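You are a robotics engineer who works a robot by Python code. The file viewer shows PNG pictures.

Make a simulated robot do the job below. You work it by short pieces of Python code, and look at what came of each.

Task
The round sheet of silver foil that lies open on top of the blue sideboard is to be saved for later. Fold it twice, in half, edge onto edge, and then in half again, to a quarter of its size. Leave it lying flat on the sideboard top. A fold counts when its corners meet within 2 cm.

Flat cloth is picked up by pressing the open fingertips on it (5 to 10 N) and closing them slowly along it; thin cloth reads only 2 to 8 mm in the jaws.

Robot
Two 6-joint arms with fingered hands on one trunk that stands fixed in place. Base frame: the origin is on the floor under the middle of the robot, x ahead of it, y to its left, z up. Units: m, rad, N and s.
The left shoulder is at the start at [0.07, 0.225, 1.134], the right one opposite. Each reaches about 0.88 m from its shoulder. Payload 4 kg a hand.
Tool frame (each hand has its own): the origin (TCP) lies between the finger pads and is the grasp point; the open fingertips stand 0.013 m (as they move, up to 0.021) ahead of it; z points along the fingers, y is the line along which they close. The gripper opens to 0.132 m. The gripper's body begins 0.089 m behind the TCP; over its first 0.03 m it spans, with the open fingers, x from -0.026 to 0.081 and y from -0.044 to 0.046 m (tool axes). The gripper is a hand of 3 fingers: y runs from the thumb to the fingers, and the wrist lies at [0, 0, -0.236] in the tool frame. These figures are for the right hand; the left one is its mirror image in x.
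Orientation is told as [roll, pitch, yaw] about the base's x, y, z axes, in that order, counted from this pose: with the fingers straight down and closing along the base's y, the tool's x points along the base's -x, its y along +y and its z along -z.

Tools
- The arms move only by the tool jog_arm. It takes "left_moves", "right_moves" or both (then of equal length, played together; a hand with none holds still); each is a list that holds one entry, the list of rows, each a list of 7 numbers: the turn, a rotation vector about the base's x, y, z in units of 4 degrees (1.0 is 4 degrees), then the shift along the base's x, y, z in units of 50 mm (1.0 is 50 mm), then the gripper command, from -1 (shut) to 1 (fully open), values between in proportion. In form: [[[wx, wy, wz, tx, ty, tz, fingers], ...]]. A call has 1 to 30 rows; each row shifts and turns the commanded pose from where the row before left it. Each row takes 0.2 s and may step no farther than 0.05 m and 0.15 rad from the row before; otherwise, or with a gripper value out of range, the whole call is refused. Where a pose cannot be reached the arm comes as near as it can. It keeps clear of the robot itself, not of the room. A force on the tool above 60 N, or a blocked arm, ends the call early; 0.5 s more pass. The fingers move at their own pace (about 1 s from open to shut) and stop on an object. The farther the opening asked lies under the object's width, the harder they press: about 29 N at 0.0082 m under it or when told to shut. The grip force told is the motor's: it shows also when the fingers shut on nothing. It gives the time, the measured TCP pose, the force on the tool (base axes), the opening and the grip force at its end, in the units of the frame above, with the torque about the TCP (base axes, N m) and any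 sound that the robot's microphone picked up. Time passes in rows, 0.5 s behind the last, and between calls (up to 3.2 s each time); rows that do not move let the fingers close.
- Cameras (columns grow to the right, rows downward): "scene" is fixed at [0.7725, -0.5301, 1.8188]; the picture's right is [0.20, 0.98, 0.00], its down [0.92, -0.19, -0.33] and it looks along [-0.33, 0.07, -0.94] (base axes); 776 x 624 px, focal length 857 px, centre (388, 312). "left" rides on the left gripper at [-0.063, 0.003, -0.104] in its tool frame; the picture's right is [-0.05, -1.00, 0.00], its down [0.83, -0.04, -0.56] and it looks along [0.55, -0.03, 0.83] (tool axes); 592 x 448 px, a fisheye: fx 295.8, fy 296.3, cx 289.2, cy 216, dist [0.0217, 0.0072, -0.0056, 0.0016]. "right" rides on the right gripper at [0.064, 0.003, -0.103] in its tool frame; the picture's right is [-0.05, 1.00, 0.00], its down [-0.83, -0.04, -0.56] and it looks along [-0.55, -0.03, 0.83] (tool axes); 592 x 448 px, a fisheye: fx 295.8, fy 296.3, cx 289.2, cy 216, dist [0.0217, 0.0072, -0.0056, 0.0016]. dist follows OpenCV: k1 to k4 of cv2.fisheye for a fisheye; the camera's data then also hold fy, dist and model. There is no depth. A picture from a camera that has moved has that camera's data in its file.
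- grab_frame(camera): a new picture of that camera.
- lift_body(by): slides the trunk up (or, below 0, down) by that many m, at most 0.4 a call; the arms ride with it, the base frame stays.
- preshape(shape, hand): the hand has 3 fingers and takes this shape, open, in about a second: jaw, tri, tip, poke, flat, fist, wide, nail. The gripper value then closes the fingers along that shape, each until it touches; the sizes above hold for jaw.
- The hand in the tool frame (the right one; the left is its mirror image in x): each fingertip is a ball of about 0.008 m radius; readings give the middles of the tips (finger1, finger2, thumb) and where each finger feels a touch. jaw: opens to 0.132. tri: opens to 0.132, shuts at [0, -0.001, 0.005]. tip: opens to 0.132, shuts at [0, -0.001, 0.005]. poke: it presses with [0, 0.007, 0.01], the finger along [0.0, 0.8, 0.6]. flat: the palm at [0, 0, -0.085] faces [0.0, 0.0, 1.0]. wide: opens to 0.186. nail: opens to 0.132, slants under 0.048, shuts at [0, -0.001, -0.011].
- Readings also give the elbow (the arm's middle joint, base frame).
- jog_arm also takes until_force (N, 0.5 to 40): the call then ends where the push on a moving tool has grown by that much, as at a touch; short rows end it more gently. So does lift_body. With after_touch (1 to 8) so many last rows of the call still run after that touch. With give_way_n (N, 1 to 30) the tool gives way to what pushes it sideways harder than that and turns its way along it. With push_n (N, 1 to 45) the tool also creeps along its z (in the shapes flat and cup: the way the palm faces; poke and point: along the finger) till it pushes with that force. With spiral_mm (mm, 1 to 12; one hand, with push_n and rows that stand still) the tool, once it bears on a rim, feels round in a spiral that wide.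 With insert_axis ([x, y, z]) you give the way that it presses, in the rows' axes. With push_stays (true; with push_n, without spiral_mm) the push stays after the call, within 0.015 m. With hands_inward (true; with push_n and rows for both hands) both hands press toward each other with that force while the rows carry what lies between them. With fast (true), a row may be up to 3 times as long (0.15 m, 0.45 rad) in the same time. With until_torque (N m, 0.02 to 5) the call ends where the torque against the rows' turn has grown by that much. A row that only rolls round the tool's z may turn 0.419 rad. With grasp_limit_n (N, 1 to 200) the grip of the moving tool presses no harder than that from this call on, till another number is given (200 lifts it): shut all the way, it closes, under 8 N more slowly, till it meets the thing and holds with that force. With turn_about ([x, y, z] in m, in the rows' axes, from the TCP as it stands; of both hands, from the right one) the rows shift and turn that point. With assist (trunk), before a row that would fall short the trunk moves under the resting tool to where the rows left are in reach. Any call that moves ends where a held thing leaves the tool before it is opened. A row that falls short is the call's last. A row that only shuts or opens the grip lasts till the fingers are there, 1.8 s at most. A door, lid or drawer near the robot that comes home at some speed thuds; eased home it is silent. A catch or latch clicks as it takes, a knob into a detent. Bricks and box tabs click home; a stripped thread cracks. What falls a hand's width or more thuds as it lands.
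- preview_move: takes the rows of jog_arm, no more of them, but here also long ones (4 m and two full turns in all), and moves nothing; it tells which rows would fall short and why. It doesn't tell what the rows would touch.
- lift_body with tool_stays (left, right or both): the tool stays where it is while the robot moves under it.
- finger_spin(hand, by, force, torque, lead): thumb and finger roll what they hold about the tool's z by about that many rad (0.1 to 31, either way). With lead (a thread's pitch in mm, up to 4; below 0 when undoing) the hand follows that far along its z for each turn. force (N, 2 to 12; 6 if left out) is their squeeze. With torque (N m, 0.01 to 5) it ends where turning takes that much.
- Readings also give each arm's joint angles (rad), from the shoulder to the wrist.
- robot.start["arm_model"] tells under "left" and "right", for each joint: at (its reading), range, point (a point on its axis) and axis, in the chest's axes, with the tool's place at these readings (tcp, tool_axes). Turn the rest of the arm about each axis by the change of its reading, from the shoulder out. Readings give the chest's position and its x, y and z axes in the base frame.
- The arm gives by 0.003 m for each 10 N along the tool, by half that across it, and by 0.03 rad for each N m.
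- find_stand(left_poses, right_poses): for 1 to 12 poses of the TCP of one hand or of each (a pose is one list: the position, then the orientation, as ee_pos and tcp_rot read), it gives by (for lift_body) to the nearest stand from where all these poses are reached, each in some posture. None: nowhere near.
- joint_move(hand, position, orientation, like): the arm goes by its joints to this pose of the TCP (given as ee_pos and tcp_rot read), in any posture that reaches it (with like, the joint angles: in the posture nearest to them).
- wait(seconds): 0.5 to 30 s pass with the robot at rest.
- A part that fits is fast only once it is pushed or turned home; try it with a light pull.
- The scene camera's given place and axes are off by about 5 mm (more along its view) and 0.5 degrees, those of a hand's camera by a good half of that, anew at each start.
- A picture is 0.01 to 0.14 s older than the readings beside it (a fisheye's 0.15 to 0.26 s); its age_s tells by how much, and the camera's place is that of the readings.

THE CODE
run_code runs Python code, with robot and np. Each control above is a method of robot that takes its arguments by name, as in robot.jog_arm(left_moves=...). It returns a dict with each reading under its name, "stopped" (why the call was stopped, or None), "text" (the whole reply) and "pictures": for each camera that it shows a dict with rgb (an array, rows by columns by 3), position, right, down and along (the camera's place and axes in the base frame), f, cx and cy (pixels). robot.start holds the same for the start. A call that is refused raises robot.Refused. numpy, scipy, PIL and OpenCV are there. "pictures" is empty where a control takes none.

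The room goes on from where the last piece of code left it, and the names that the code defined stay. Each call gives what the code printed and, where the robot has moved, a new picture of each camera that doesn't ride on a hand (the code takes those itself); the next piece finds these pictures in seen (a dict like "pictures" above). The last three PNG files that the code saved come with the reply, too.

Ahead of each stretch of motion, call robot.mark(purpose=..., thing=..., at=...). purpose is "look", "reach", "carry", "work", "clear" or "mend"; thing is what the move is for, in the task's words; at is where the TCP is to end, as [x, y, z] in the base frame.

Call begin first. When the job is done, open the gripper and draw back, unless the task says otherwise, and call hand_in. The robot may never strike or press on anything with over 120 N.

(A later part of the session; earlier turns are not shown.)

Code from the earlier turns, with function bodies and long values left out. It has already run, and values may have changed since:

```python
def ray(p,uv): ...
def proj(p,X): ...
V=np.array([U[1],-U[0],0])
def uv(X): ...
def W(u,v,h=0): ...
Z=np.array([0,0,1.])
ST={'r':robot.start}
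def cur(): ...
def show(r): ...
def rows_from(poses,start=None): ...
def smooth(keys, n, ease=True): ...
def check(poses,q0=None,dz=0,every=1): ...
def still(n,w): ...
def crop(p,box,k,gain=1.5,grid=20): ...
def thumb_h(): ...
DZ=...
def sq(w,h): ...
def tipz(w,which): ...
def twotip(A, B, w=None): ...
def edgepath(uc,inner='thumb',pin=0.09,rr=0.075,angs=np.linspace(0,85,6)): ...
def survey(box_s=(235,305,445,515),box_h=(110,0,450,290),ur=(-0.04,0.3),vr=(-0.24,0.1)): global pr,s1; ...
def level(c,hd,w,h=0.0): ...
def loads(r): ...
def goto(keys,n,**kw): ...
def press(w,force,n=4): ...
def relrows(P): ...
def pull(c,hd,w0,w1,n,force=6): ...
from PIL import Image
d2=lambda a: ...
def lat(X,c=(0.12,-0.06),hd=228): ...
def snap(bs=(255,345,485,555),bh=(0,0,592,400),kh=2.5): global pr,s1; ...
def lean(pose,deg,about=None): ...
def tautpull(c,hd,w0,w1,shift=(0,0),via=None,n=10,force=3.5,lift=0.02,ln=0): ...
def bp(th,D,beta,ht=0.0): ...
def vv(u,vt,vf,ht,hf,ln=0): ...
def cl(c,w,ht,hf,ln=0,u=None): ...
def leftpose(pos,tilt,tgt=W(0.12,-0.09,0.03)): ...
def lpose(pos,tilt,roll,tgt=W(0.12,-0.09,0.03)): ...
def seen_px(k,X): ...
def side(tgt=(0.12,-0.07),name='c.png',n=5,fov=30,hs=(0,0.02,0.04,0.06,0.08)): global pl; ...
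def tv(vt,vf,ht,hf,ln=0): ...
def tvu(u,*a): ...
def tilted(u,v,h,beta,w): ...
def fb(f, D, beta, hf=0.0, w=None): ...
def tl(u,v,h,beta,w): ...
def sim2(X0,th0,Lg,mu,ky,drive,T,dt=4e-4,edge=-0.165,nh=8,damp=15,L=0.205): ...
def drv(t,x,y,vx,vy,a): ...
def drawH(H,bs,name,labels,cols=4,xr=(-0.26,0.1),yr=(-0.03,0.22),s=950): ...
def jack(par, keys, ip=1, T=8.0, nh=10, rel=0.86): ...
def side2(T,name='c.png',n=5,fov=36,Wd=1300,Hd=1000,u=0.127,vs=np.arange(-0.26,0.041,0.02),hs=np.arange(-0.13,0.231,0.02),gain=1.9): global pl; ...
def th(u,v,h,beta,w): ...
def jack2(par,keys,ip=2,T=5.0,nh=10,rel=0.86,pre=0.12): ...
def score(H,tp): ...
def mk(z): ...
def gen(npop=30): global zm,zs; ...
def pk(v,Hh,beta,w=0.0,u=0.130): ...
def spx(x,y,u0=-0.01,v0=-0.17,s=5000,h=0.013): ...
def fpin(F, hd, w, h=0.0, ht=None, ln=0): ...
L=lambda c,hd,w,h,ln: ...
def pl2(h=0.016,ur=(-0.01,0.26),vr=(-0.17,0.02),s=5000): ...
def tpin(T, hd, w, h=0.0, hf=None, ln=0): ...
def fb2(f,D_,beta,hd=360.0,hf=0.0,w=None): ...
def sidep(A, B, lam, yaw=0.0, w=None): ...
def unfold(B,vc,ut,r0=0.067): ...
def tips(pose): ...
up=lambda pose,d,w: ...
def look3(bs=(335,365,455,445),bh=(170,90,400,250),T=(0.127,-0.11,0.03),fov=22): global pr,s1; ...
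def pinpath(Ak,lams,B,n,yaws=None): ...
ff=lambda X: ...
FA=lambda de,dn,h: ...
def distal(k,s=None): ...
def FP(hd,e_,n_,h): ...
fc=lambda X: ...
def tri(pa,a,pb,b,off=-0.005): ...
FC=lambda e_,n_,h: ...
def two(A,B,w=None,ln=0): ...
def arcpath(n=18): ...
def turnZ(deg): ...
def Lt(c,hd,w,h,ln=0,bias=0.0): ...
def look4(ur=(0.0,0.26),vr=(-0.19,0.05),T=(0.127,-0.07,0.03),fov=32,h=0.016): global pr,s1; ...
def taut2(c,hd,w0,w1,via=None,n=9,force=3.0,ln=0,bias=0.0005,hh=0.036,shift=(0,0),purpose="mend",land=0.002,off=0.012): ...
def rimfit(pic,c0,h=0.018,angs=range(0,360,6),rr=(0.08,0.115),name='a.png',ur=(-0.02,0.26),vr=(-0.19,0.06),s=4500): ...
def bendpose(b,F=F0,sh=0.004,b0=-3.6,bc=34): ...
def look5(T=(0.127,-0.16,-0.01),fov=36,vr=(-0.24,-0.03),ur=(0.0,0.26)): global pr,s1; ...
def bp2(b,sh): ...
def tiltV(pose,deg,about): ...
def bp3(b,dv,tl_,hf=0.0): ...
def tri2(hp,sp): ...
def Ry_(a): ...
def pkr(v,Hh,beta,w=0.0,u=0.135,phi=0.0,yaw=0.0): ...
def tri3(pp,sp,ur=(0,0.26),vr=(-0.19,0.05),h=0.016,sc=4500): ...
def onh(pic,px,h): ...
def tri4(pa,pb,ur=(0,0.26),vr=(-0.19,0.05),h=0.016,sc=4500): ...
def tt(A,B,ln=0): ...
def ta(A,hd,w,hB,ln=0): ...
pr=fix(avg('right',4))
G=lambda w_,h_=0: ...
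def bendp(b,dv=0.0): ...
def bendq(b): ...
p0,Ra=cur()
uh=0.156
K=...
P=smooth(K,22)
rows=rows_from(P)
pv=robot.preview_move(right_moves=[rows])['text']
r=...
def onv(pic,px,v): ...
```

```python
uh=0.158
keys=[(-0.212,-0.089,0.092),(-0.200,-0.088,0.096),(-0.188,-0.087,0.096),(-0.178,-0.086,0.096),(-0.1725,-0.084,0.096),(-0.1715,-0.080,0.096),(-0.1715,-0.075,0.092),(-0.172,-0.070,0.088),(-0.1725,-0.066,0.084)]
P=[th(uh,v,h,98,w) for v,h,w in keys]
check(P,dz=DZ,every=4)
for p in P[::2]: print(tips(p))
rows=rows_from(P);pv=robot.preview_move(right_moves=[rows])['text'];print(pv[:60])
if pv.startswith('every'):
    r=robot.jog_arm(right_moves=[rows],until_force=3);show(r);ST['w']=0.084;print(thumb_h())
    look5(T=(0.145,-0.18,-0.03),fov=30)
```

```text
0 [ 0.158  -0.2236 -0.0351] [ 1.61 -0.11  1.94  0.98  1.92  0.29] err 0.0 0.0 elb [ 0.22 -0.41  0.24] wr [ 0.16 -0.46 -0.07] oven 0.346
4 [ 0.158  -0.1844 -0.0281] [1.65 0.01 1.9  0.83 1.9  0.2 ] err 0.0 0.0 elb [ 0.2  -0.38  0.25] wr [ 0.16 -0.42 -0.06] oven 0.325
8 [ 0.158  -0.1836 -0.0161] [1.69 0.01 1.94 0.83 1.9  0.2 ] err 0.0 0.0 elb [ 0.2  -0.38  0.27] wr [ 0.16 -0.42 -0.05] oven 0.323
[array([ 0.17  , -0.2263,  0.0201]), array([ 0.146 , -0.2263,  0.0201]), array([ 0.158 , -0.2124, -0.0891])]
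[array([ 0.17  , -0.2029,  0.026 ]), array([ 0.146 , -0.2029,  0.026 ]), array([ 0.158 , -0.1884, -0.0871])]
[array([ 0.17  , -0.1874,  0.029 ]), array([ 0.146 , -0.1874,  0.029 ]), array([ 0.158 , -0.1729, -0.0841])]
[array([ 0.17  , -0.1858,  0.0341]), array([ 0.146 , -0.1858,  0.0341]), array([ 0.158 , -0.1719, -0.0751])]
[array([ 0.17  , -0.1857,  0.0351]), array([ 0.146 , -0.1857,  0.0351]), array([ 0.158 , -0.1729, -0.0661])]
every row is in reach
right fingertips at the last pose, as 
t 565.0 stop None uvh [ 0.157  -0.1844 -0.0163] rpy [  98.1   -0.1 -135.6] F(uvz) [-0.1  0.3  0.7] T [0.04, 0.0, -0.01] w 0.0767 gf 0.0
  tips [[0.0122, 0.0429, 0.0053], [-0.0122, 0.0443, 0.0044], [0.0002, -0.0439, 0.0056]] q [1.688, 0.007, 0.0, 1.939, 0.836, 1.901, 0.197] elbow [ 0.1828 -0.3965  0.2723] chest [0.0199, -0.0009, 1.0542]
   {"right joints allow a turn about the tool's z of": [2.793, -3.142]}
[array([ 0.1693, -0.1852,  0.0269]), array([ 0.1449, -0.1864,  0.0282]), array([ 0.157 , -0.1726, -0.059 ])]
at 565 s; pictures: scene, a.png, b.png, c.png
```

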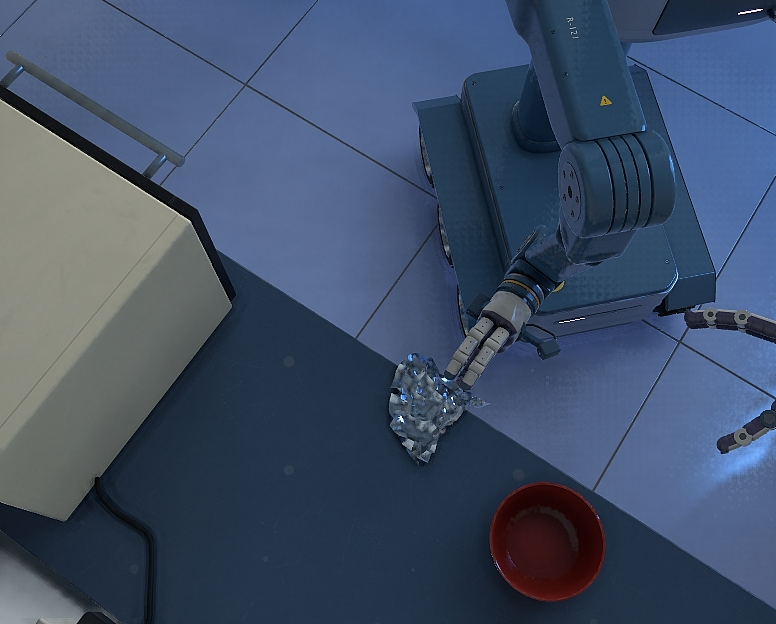

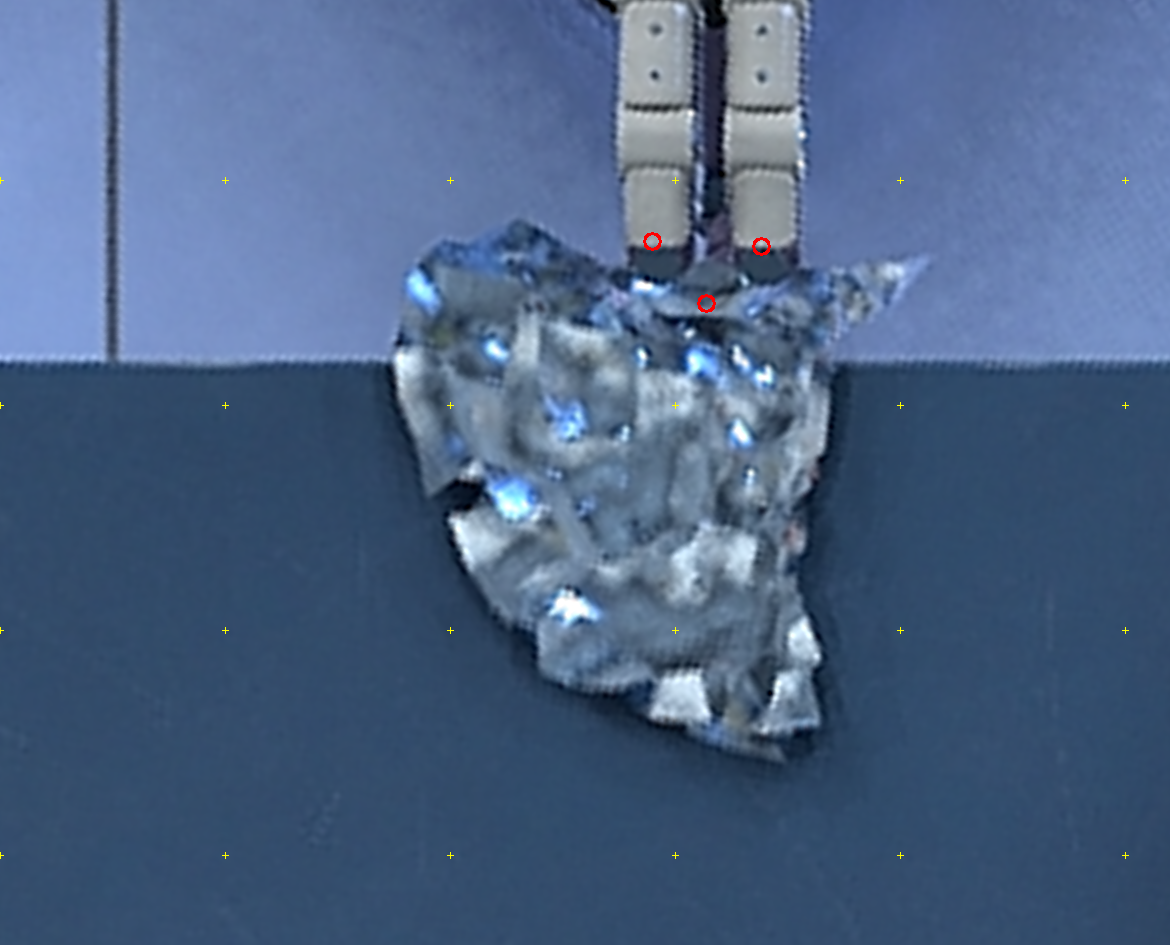

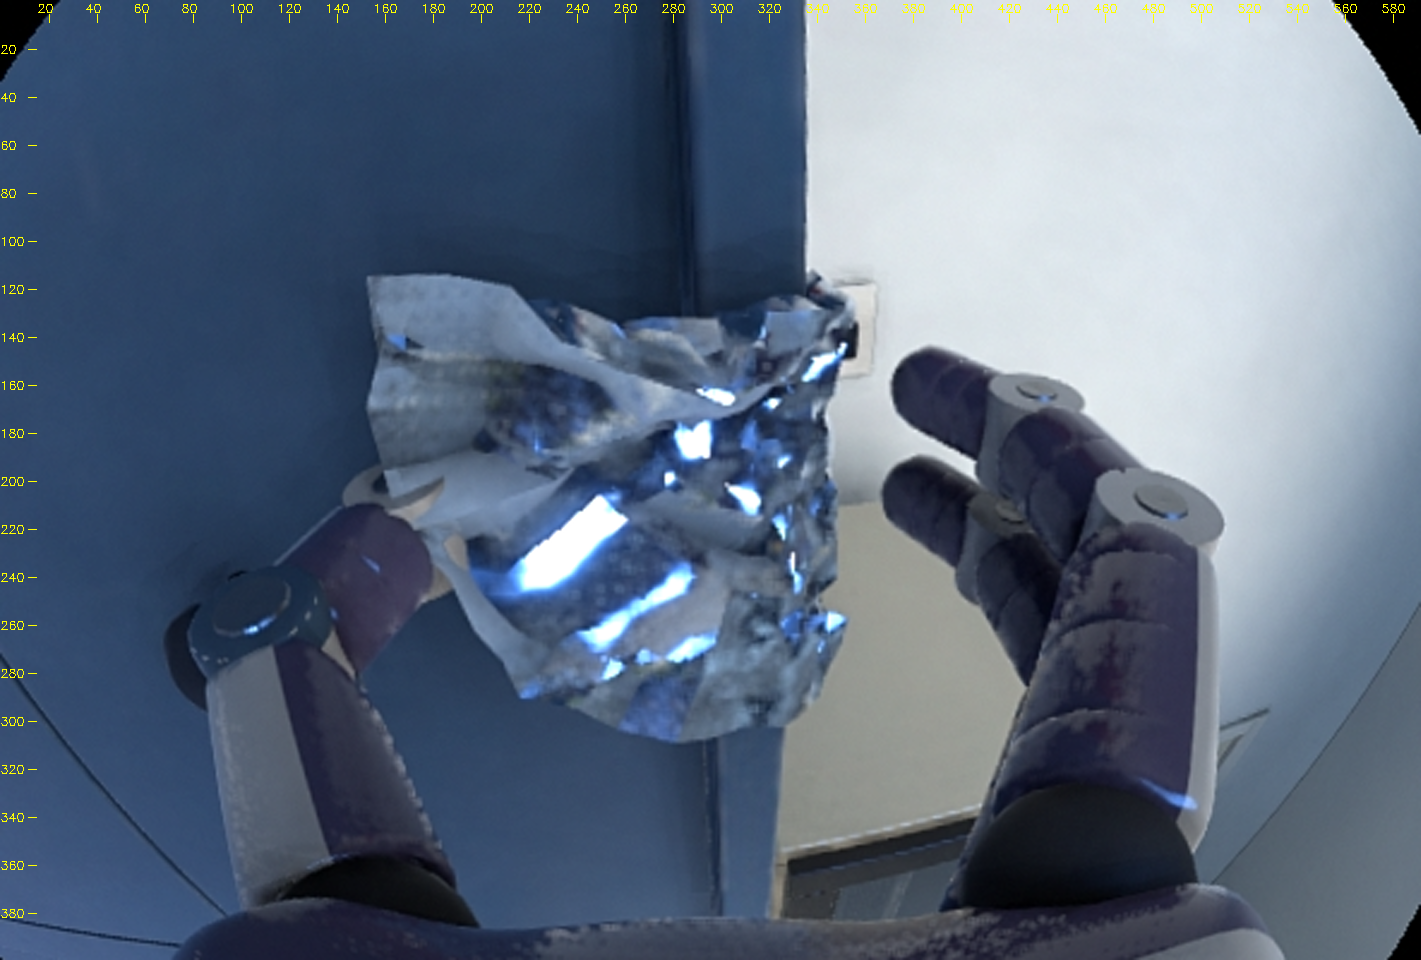

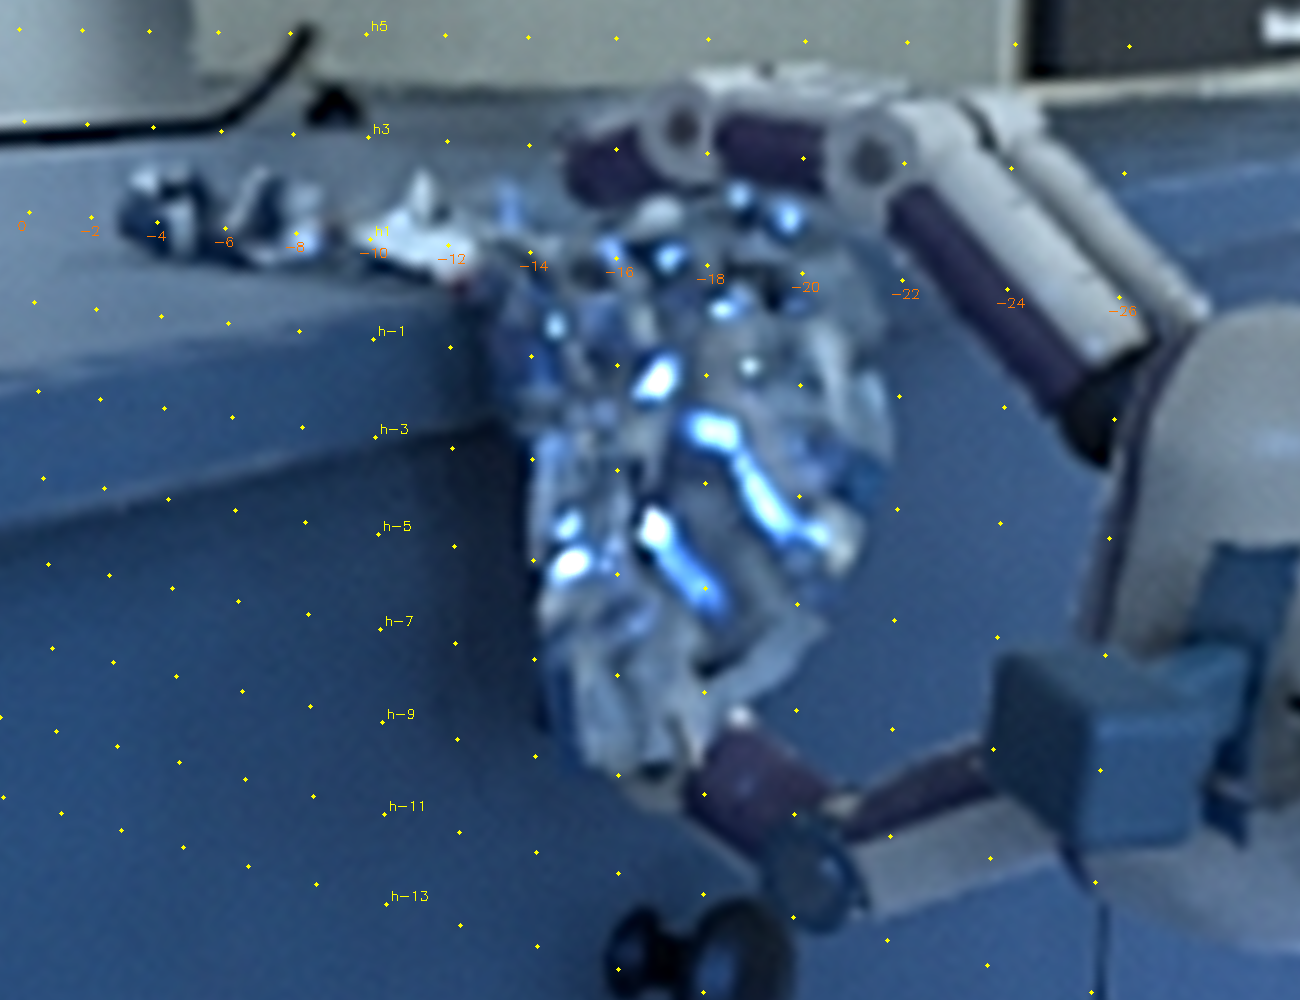

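```python
keys=[(-0.176,-0.057,98,0.072),(-0.182,-0.052,98,0.066),(-0.189,-0.046,98,0.060),(-0.196,-0.039,97.5,0.054),(-0.203,-0.031,97,0.048),(-0.209,-0.022,97,0.042),(-0.214,-0.012,97,0.036),(-0.217,-0.002,97,0.032)]
P=[th(uh,v,h,b,w) for v,h,b,w in keys]
check(P,dz=DZ,every=7)
rows=rows_from(P);pv=robot.preview_move(right_moves=[rows])['text'];print(pv[:60])
if pv.startswith('every'):
    r=robot.jog_arm(right_moves=[rows],until_force=4);show(r);ST['w']=0.032;print(thumb_h())
    look5(T=(0.145,-0.18,0.0),fov=30,vr=(-0.27,-0.03))
```

```text
0 [ 0.158  -0.1862 -0.013 ] [ 1.7  -0.    1.95  0.84  1.9   0.2 ] err 0.0 0.0 elb [ 0.2  -0.38  0.27] wr [ 0.16 -0.42 -0.05] oven 0.324
7 [ 0.158  -0.224   0.0223] [ 1.81 -0.15  2.13  1.    1.86  0.31] err 0.0 0.0 elb [ 0.23 -0.42  0.3 ] wr [ 0.16 -0.46 -0.01] oven 0.343
every row is in reach
right fingertips at the last pose, as 
t 568.5 stop None uvh [ 0.1576 -0.2243  0.0221] rpy [  97.2    0.2 -134.9] F(uvz) [-0.6 -0.1 -0.2] T [0.01, 0.02, 0.0] w 0.0321 gf 0.1
  tips [[0.012, 0.0244, 0.0055], [-0.0115, 0.0241, 0.0063], [-0.0005, -0.0244, 0.0042]] q [1.803, -0.143, 0.0, 2.136, 0.986, 1.878, 0.318] elbow [ 0.2142 -0.4315  0.3094] chest [0.0198, -0.0008, 1.0542]
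   {"right joints allow a turn about the tool's z of": [2.618, -3.142]}
[array([ 0.1696, -0.222 ,  0.047 ]), array([ 0.1461, -0.221 ,  0.0468]), array([ 0.1573, -0.2171, -0.0016])]
at 569 s; pictures: scene, a.png, b.png, c.png
```

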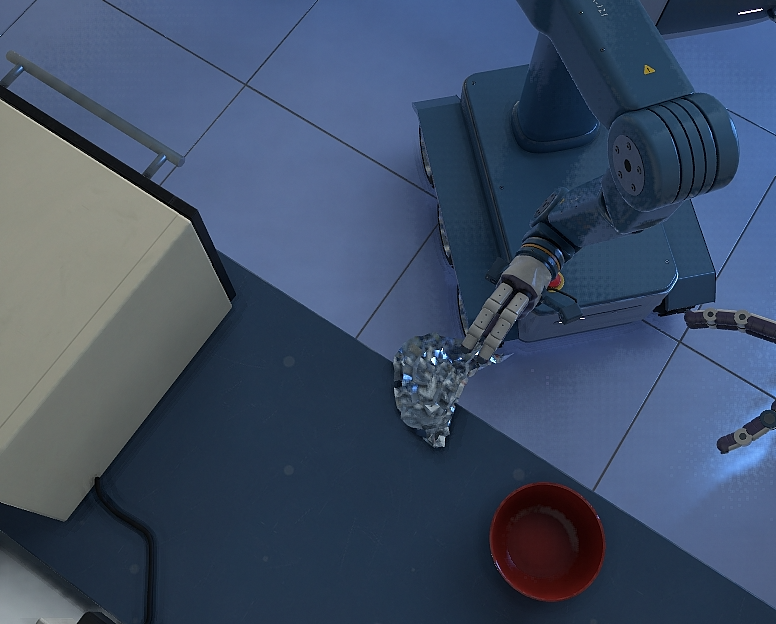

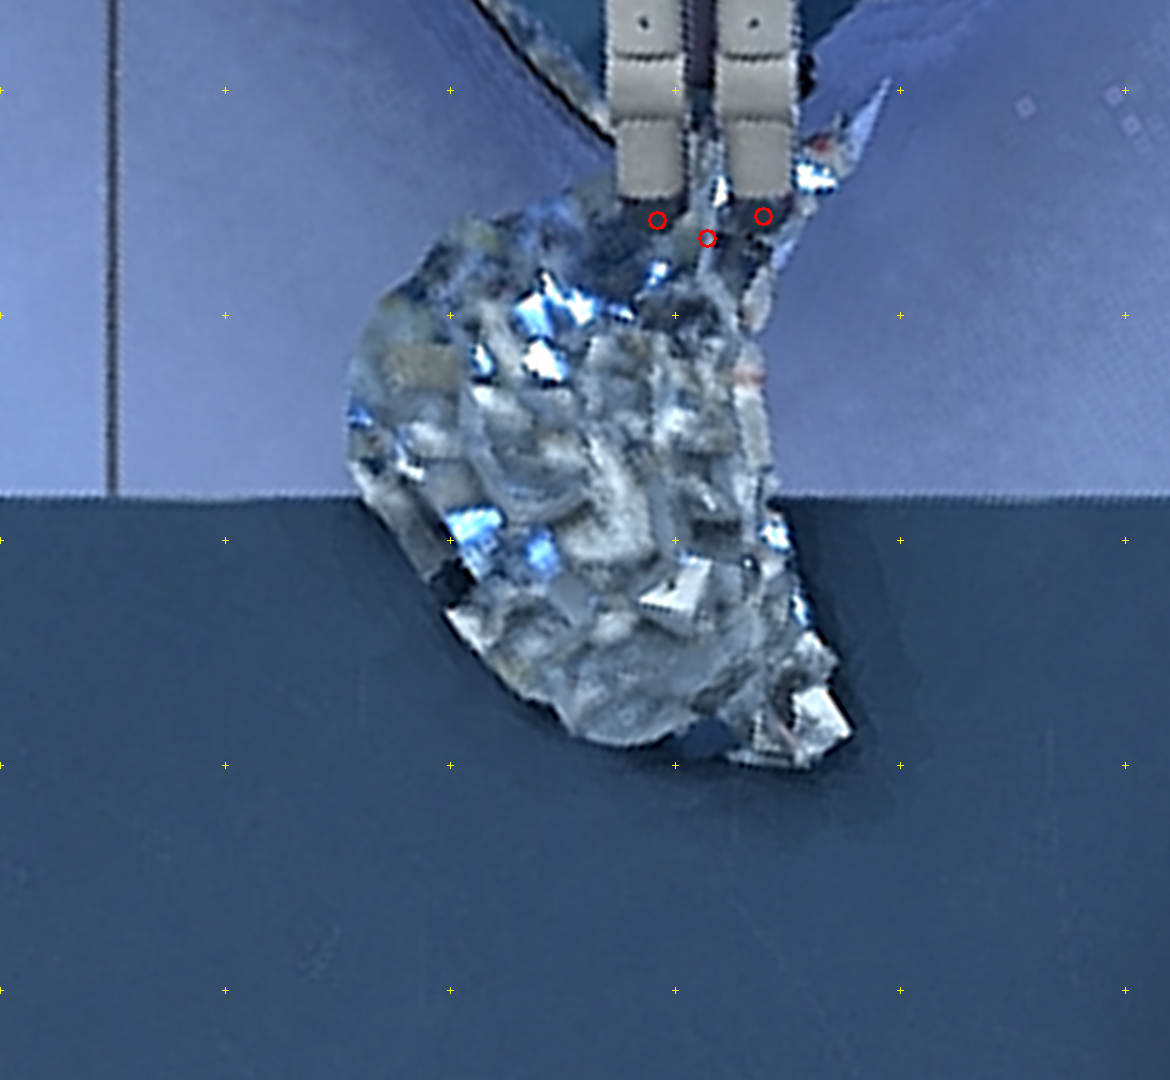

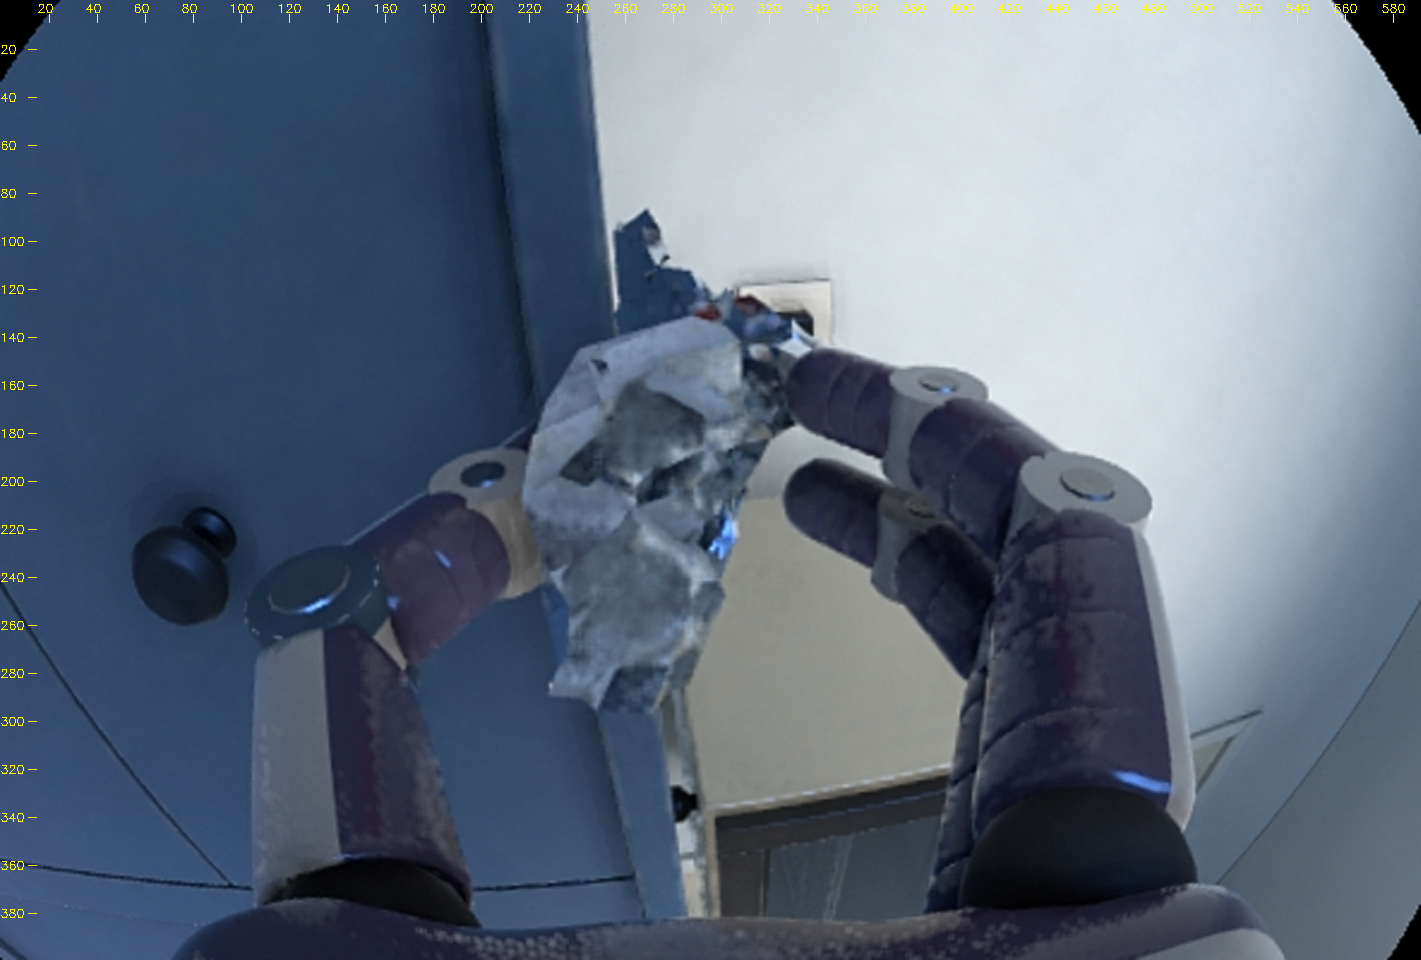

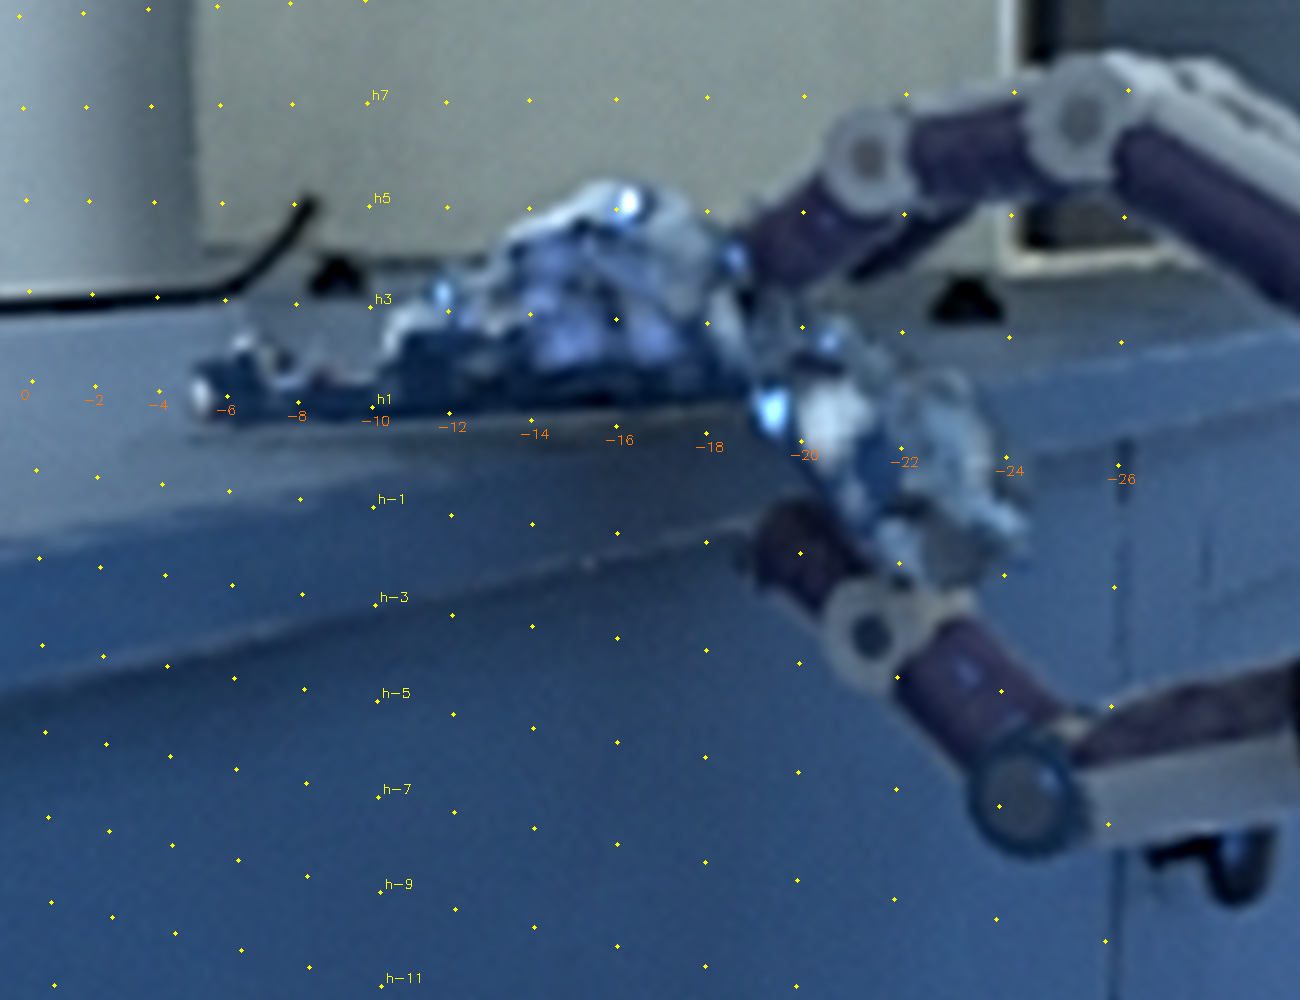

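```python
K=[(cur()[0],cur()[1],0.032),tl(0.157,-0.216,0.040,96,0.012),tl(0.156,-0.203,0.060,93,0.0)]
P=smooth(K,9);P=[(p,Rm,0.0) for p,Rm,w in P]
rows=rows_from(P);pv=robot.preview_move(right_moves=[rows])['text'];print(pv[:60])
r=robot.jog_arm(right_moves=[rows+still(1,0.0)],grasp_limit_n=2.5);show(r);ST['w']=0.0;print(thumb_h())
look5(T=(0.145,-0.16,0.04),fov=30,vr=(-0.27,-0.03))
```

```text
every row is in reach
right fingertips at the last pose, as 
t 570.7 stop None uvh [ 0.1576 -0.2028  0.0591] rpy [  93.    -0.1 -135.4] F(uvz) [ 0.2  0.6 -0.5] T [-0.03, 0.02, 0.0] w 0.0 gf 1.8
  tips [[0.0123, 0.0051, 0.0074], [-0.012, 0.0051, 0.0057], [-0.0009, -0.0069, 0.0045]] q [1.993, -0.079, 0.0, 2.241, 0.892, 1.772, 0.227] elbow [ 0.1915 -0.4255  0.3691] chest [0.0198, -0.0008, 1.0542]
   {"right joints allow a turn about the tool's z of": [2.793, -3.142]}
[array([ 0.1699, -0.1957,  0.0646]), array([ 0.1456, -0.1974,  0.0645]), array([ 0.1566, -0.1979,  0.0524])]
at 571 s; pictures: scene, a.png, b.png, c.png
```

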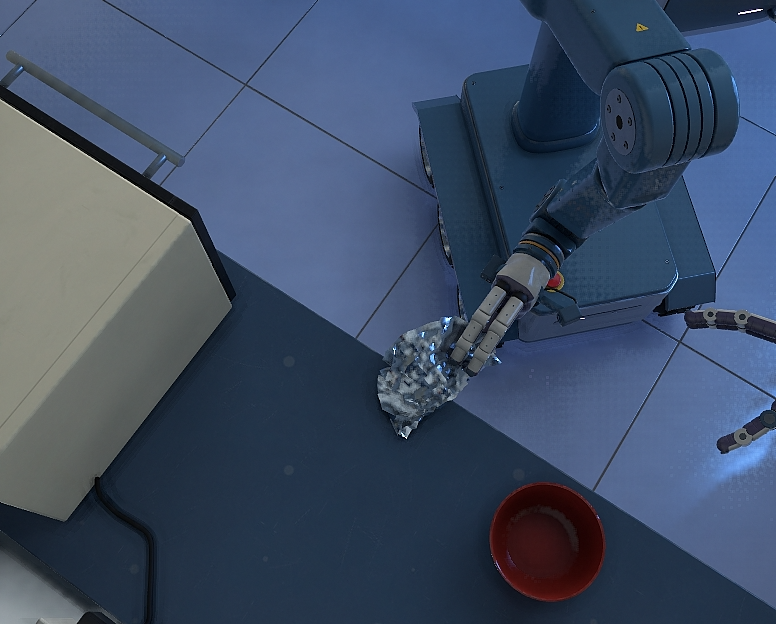

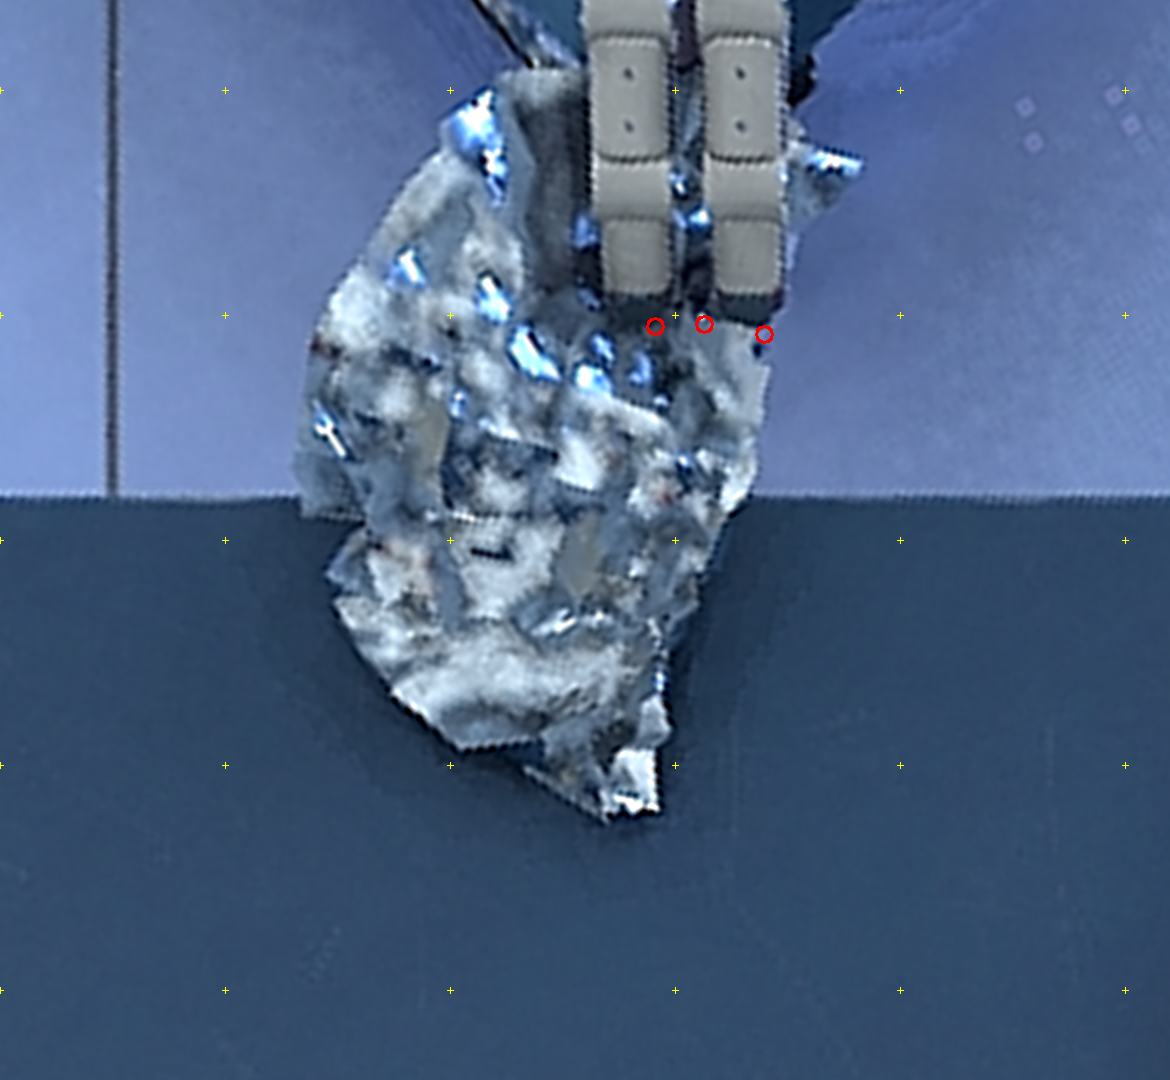

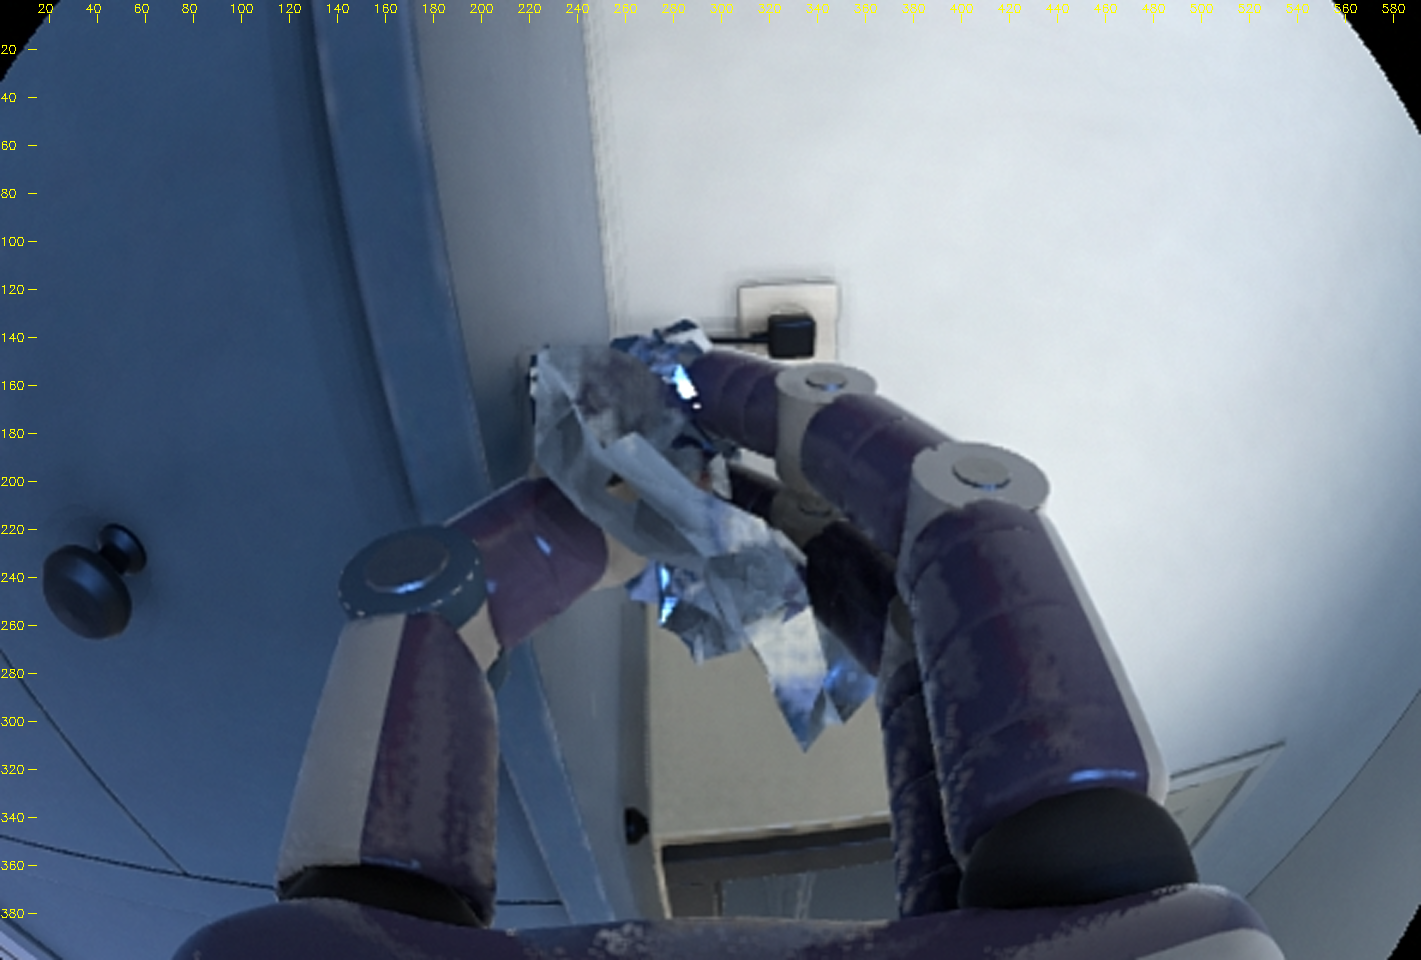

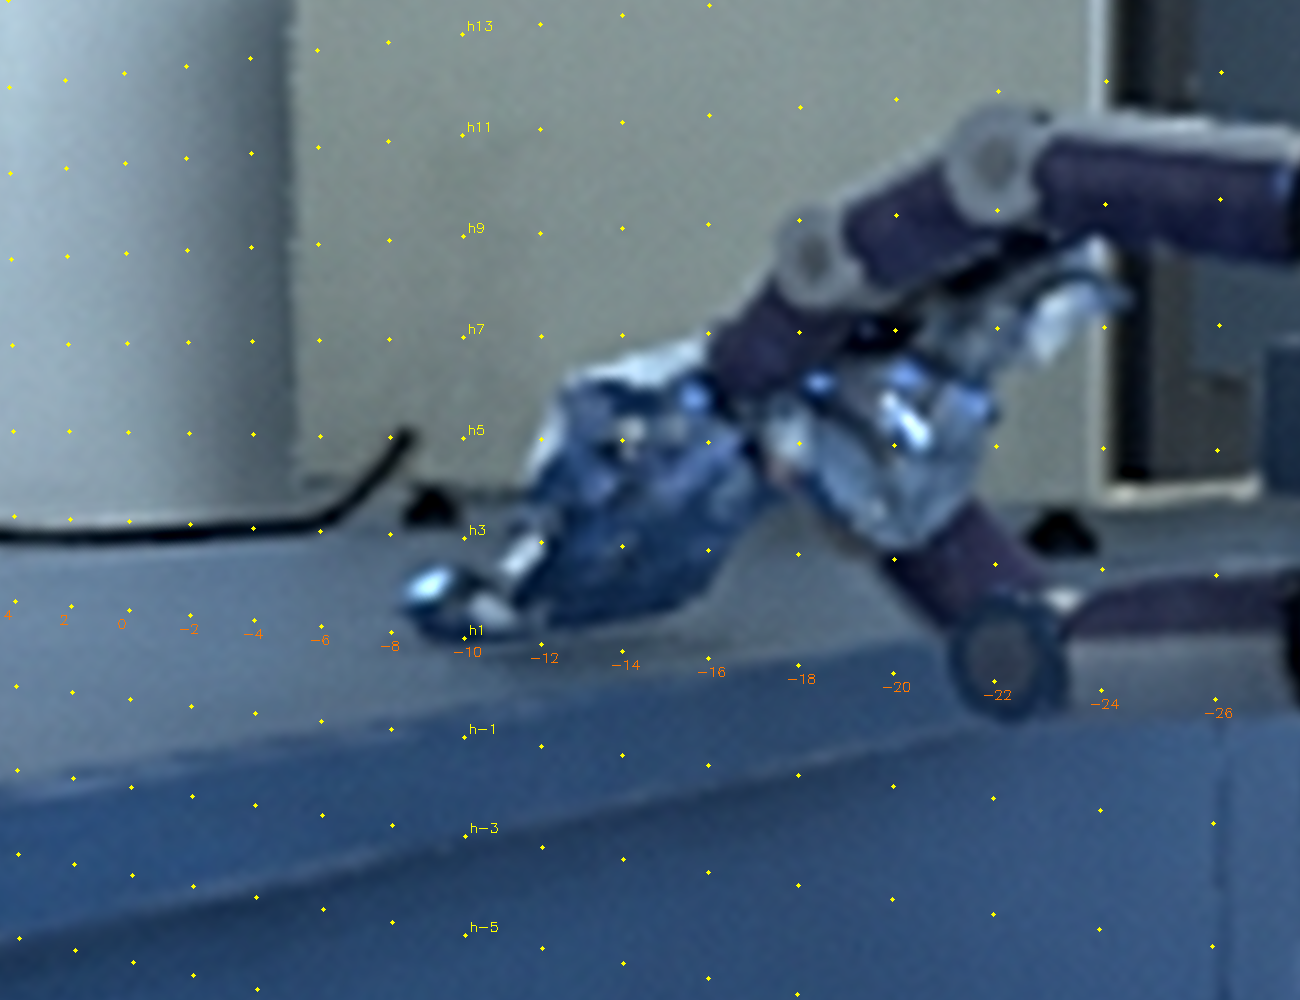

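```python
c0=(cur()[0],cur()[1],0.0)
K=[c0,pkr(-0.165,0.105,68,u=0.160,phi=6),pkr(-0.120,0.148,36,u=0.163,phi=12)]
check(K,dz=DZ)
P=smooth(K,15);rows=rows_from(P)
pv=robot.preview_move(right_moves=[rows])['text'];print(pv[:60])
if pv.startswith('every'):
    robot.mark(purpose="work",thing="foil, second fold",at=list(map(float,K[-1][0])))
    r=robot.jog_arm(right_moves=[rows],grasp_limit_n=2.5);show(r);print(thumb_h())
    look4(T=(0.135,-0.11,0.10),fov=30)
    Image.fromarray(crop(pr,(100,0,500,400),2.6,1.4)).save('b.png')
```

```text
0 [ 0.1576 -0.2028  0.0591] [ 1.99 -0.09  2.24  0.9   1.77  0.23] err 0.0 0.0 elb [ 0.21 -0.41  0.36] wr [ 0.16 -0.44  0.05] oven 0.332
1 [ 0.1594 -0.1705  0.1177] [ 2.6   0.38  2.42  0.58  1.24 -0.32] err 0.0 0.0 elb [ 0.01 -0.39  0.5 ] wr [ 0.13 -0.39  0.21] oven 0.306
2 [ 0.1618 -0.1234  0.1632] [ 2.97  0.76  2.02  1.53  0.72 -1.59] err 0.0023 0.009 elb [-0.13 -0.4   0.49] wr [ 0.12 -0.26  0.35] oven 0.262
every row is in reach
right fingertips at the last pose, as 
t 574.1 stop None uvh [ 0.1602 -0.1239  0.1649] rpy [  36.2    9.5 -128.5] F(uvz) [-0.8 -0.2  0.5] T [0.0, 0.02, -0.04] w 0.0 gf 2.8
  tips [[0.0123, 0.0051, 0.0074], [-0.012, 0.0051, 0.0057], [-0.0009, -0.0069, 0.0045]] q [2.99, 0.778, 0.0, 2.03, 1.534, 0.738, -1.604] elbow [-0.1598 -0.4171  0.488 ] chest [0.0196, -0.0013, 1.0542]
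   {"right joints allow a turn about the tool's z of": [4.538, -1.396]}
[array([ 0.1737, -0.117 ,  0.164 ]), array([ 0.1496, -0.1151,  0.1614]), array([ 0.1602, -0.1268,  0.1571])]
at 574 s; pictures: scene, a.png, c.png, b.png
```

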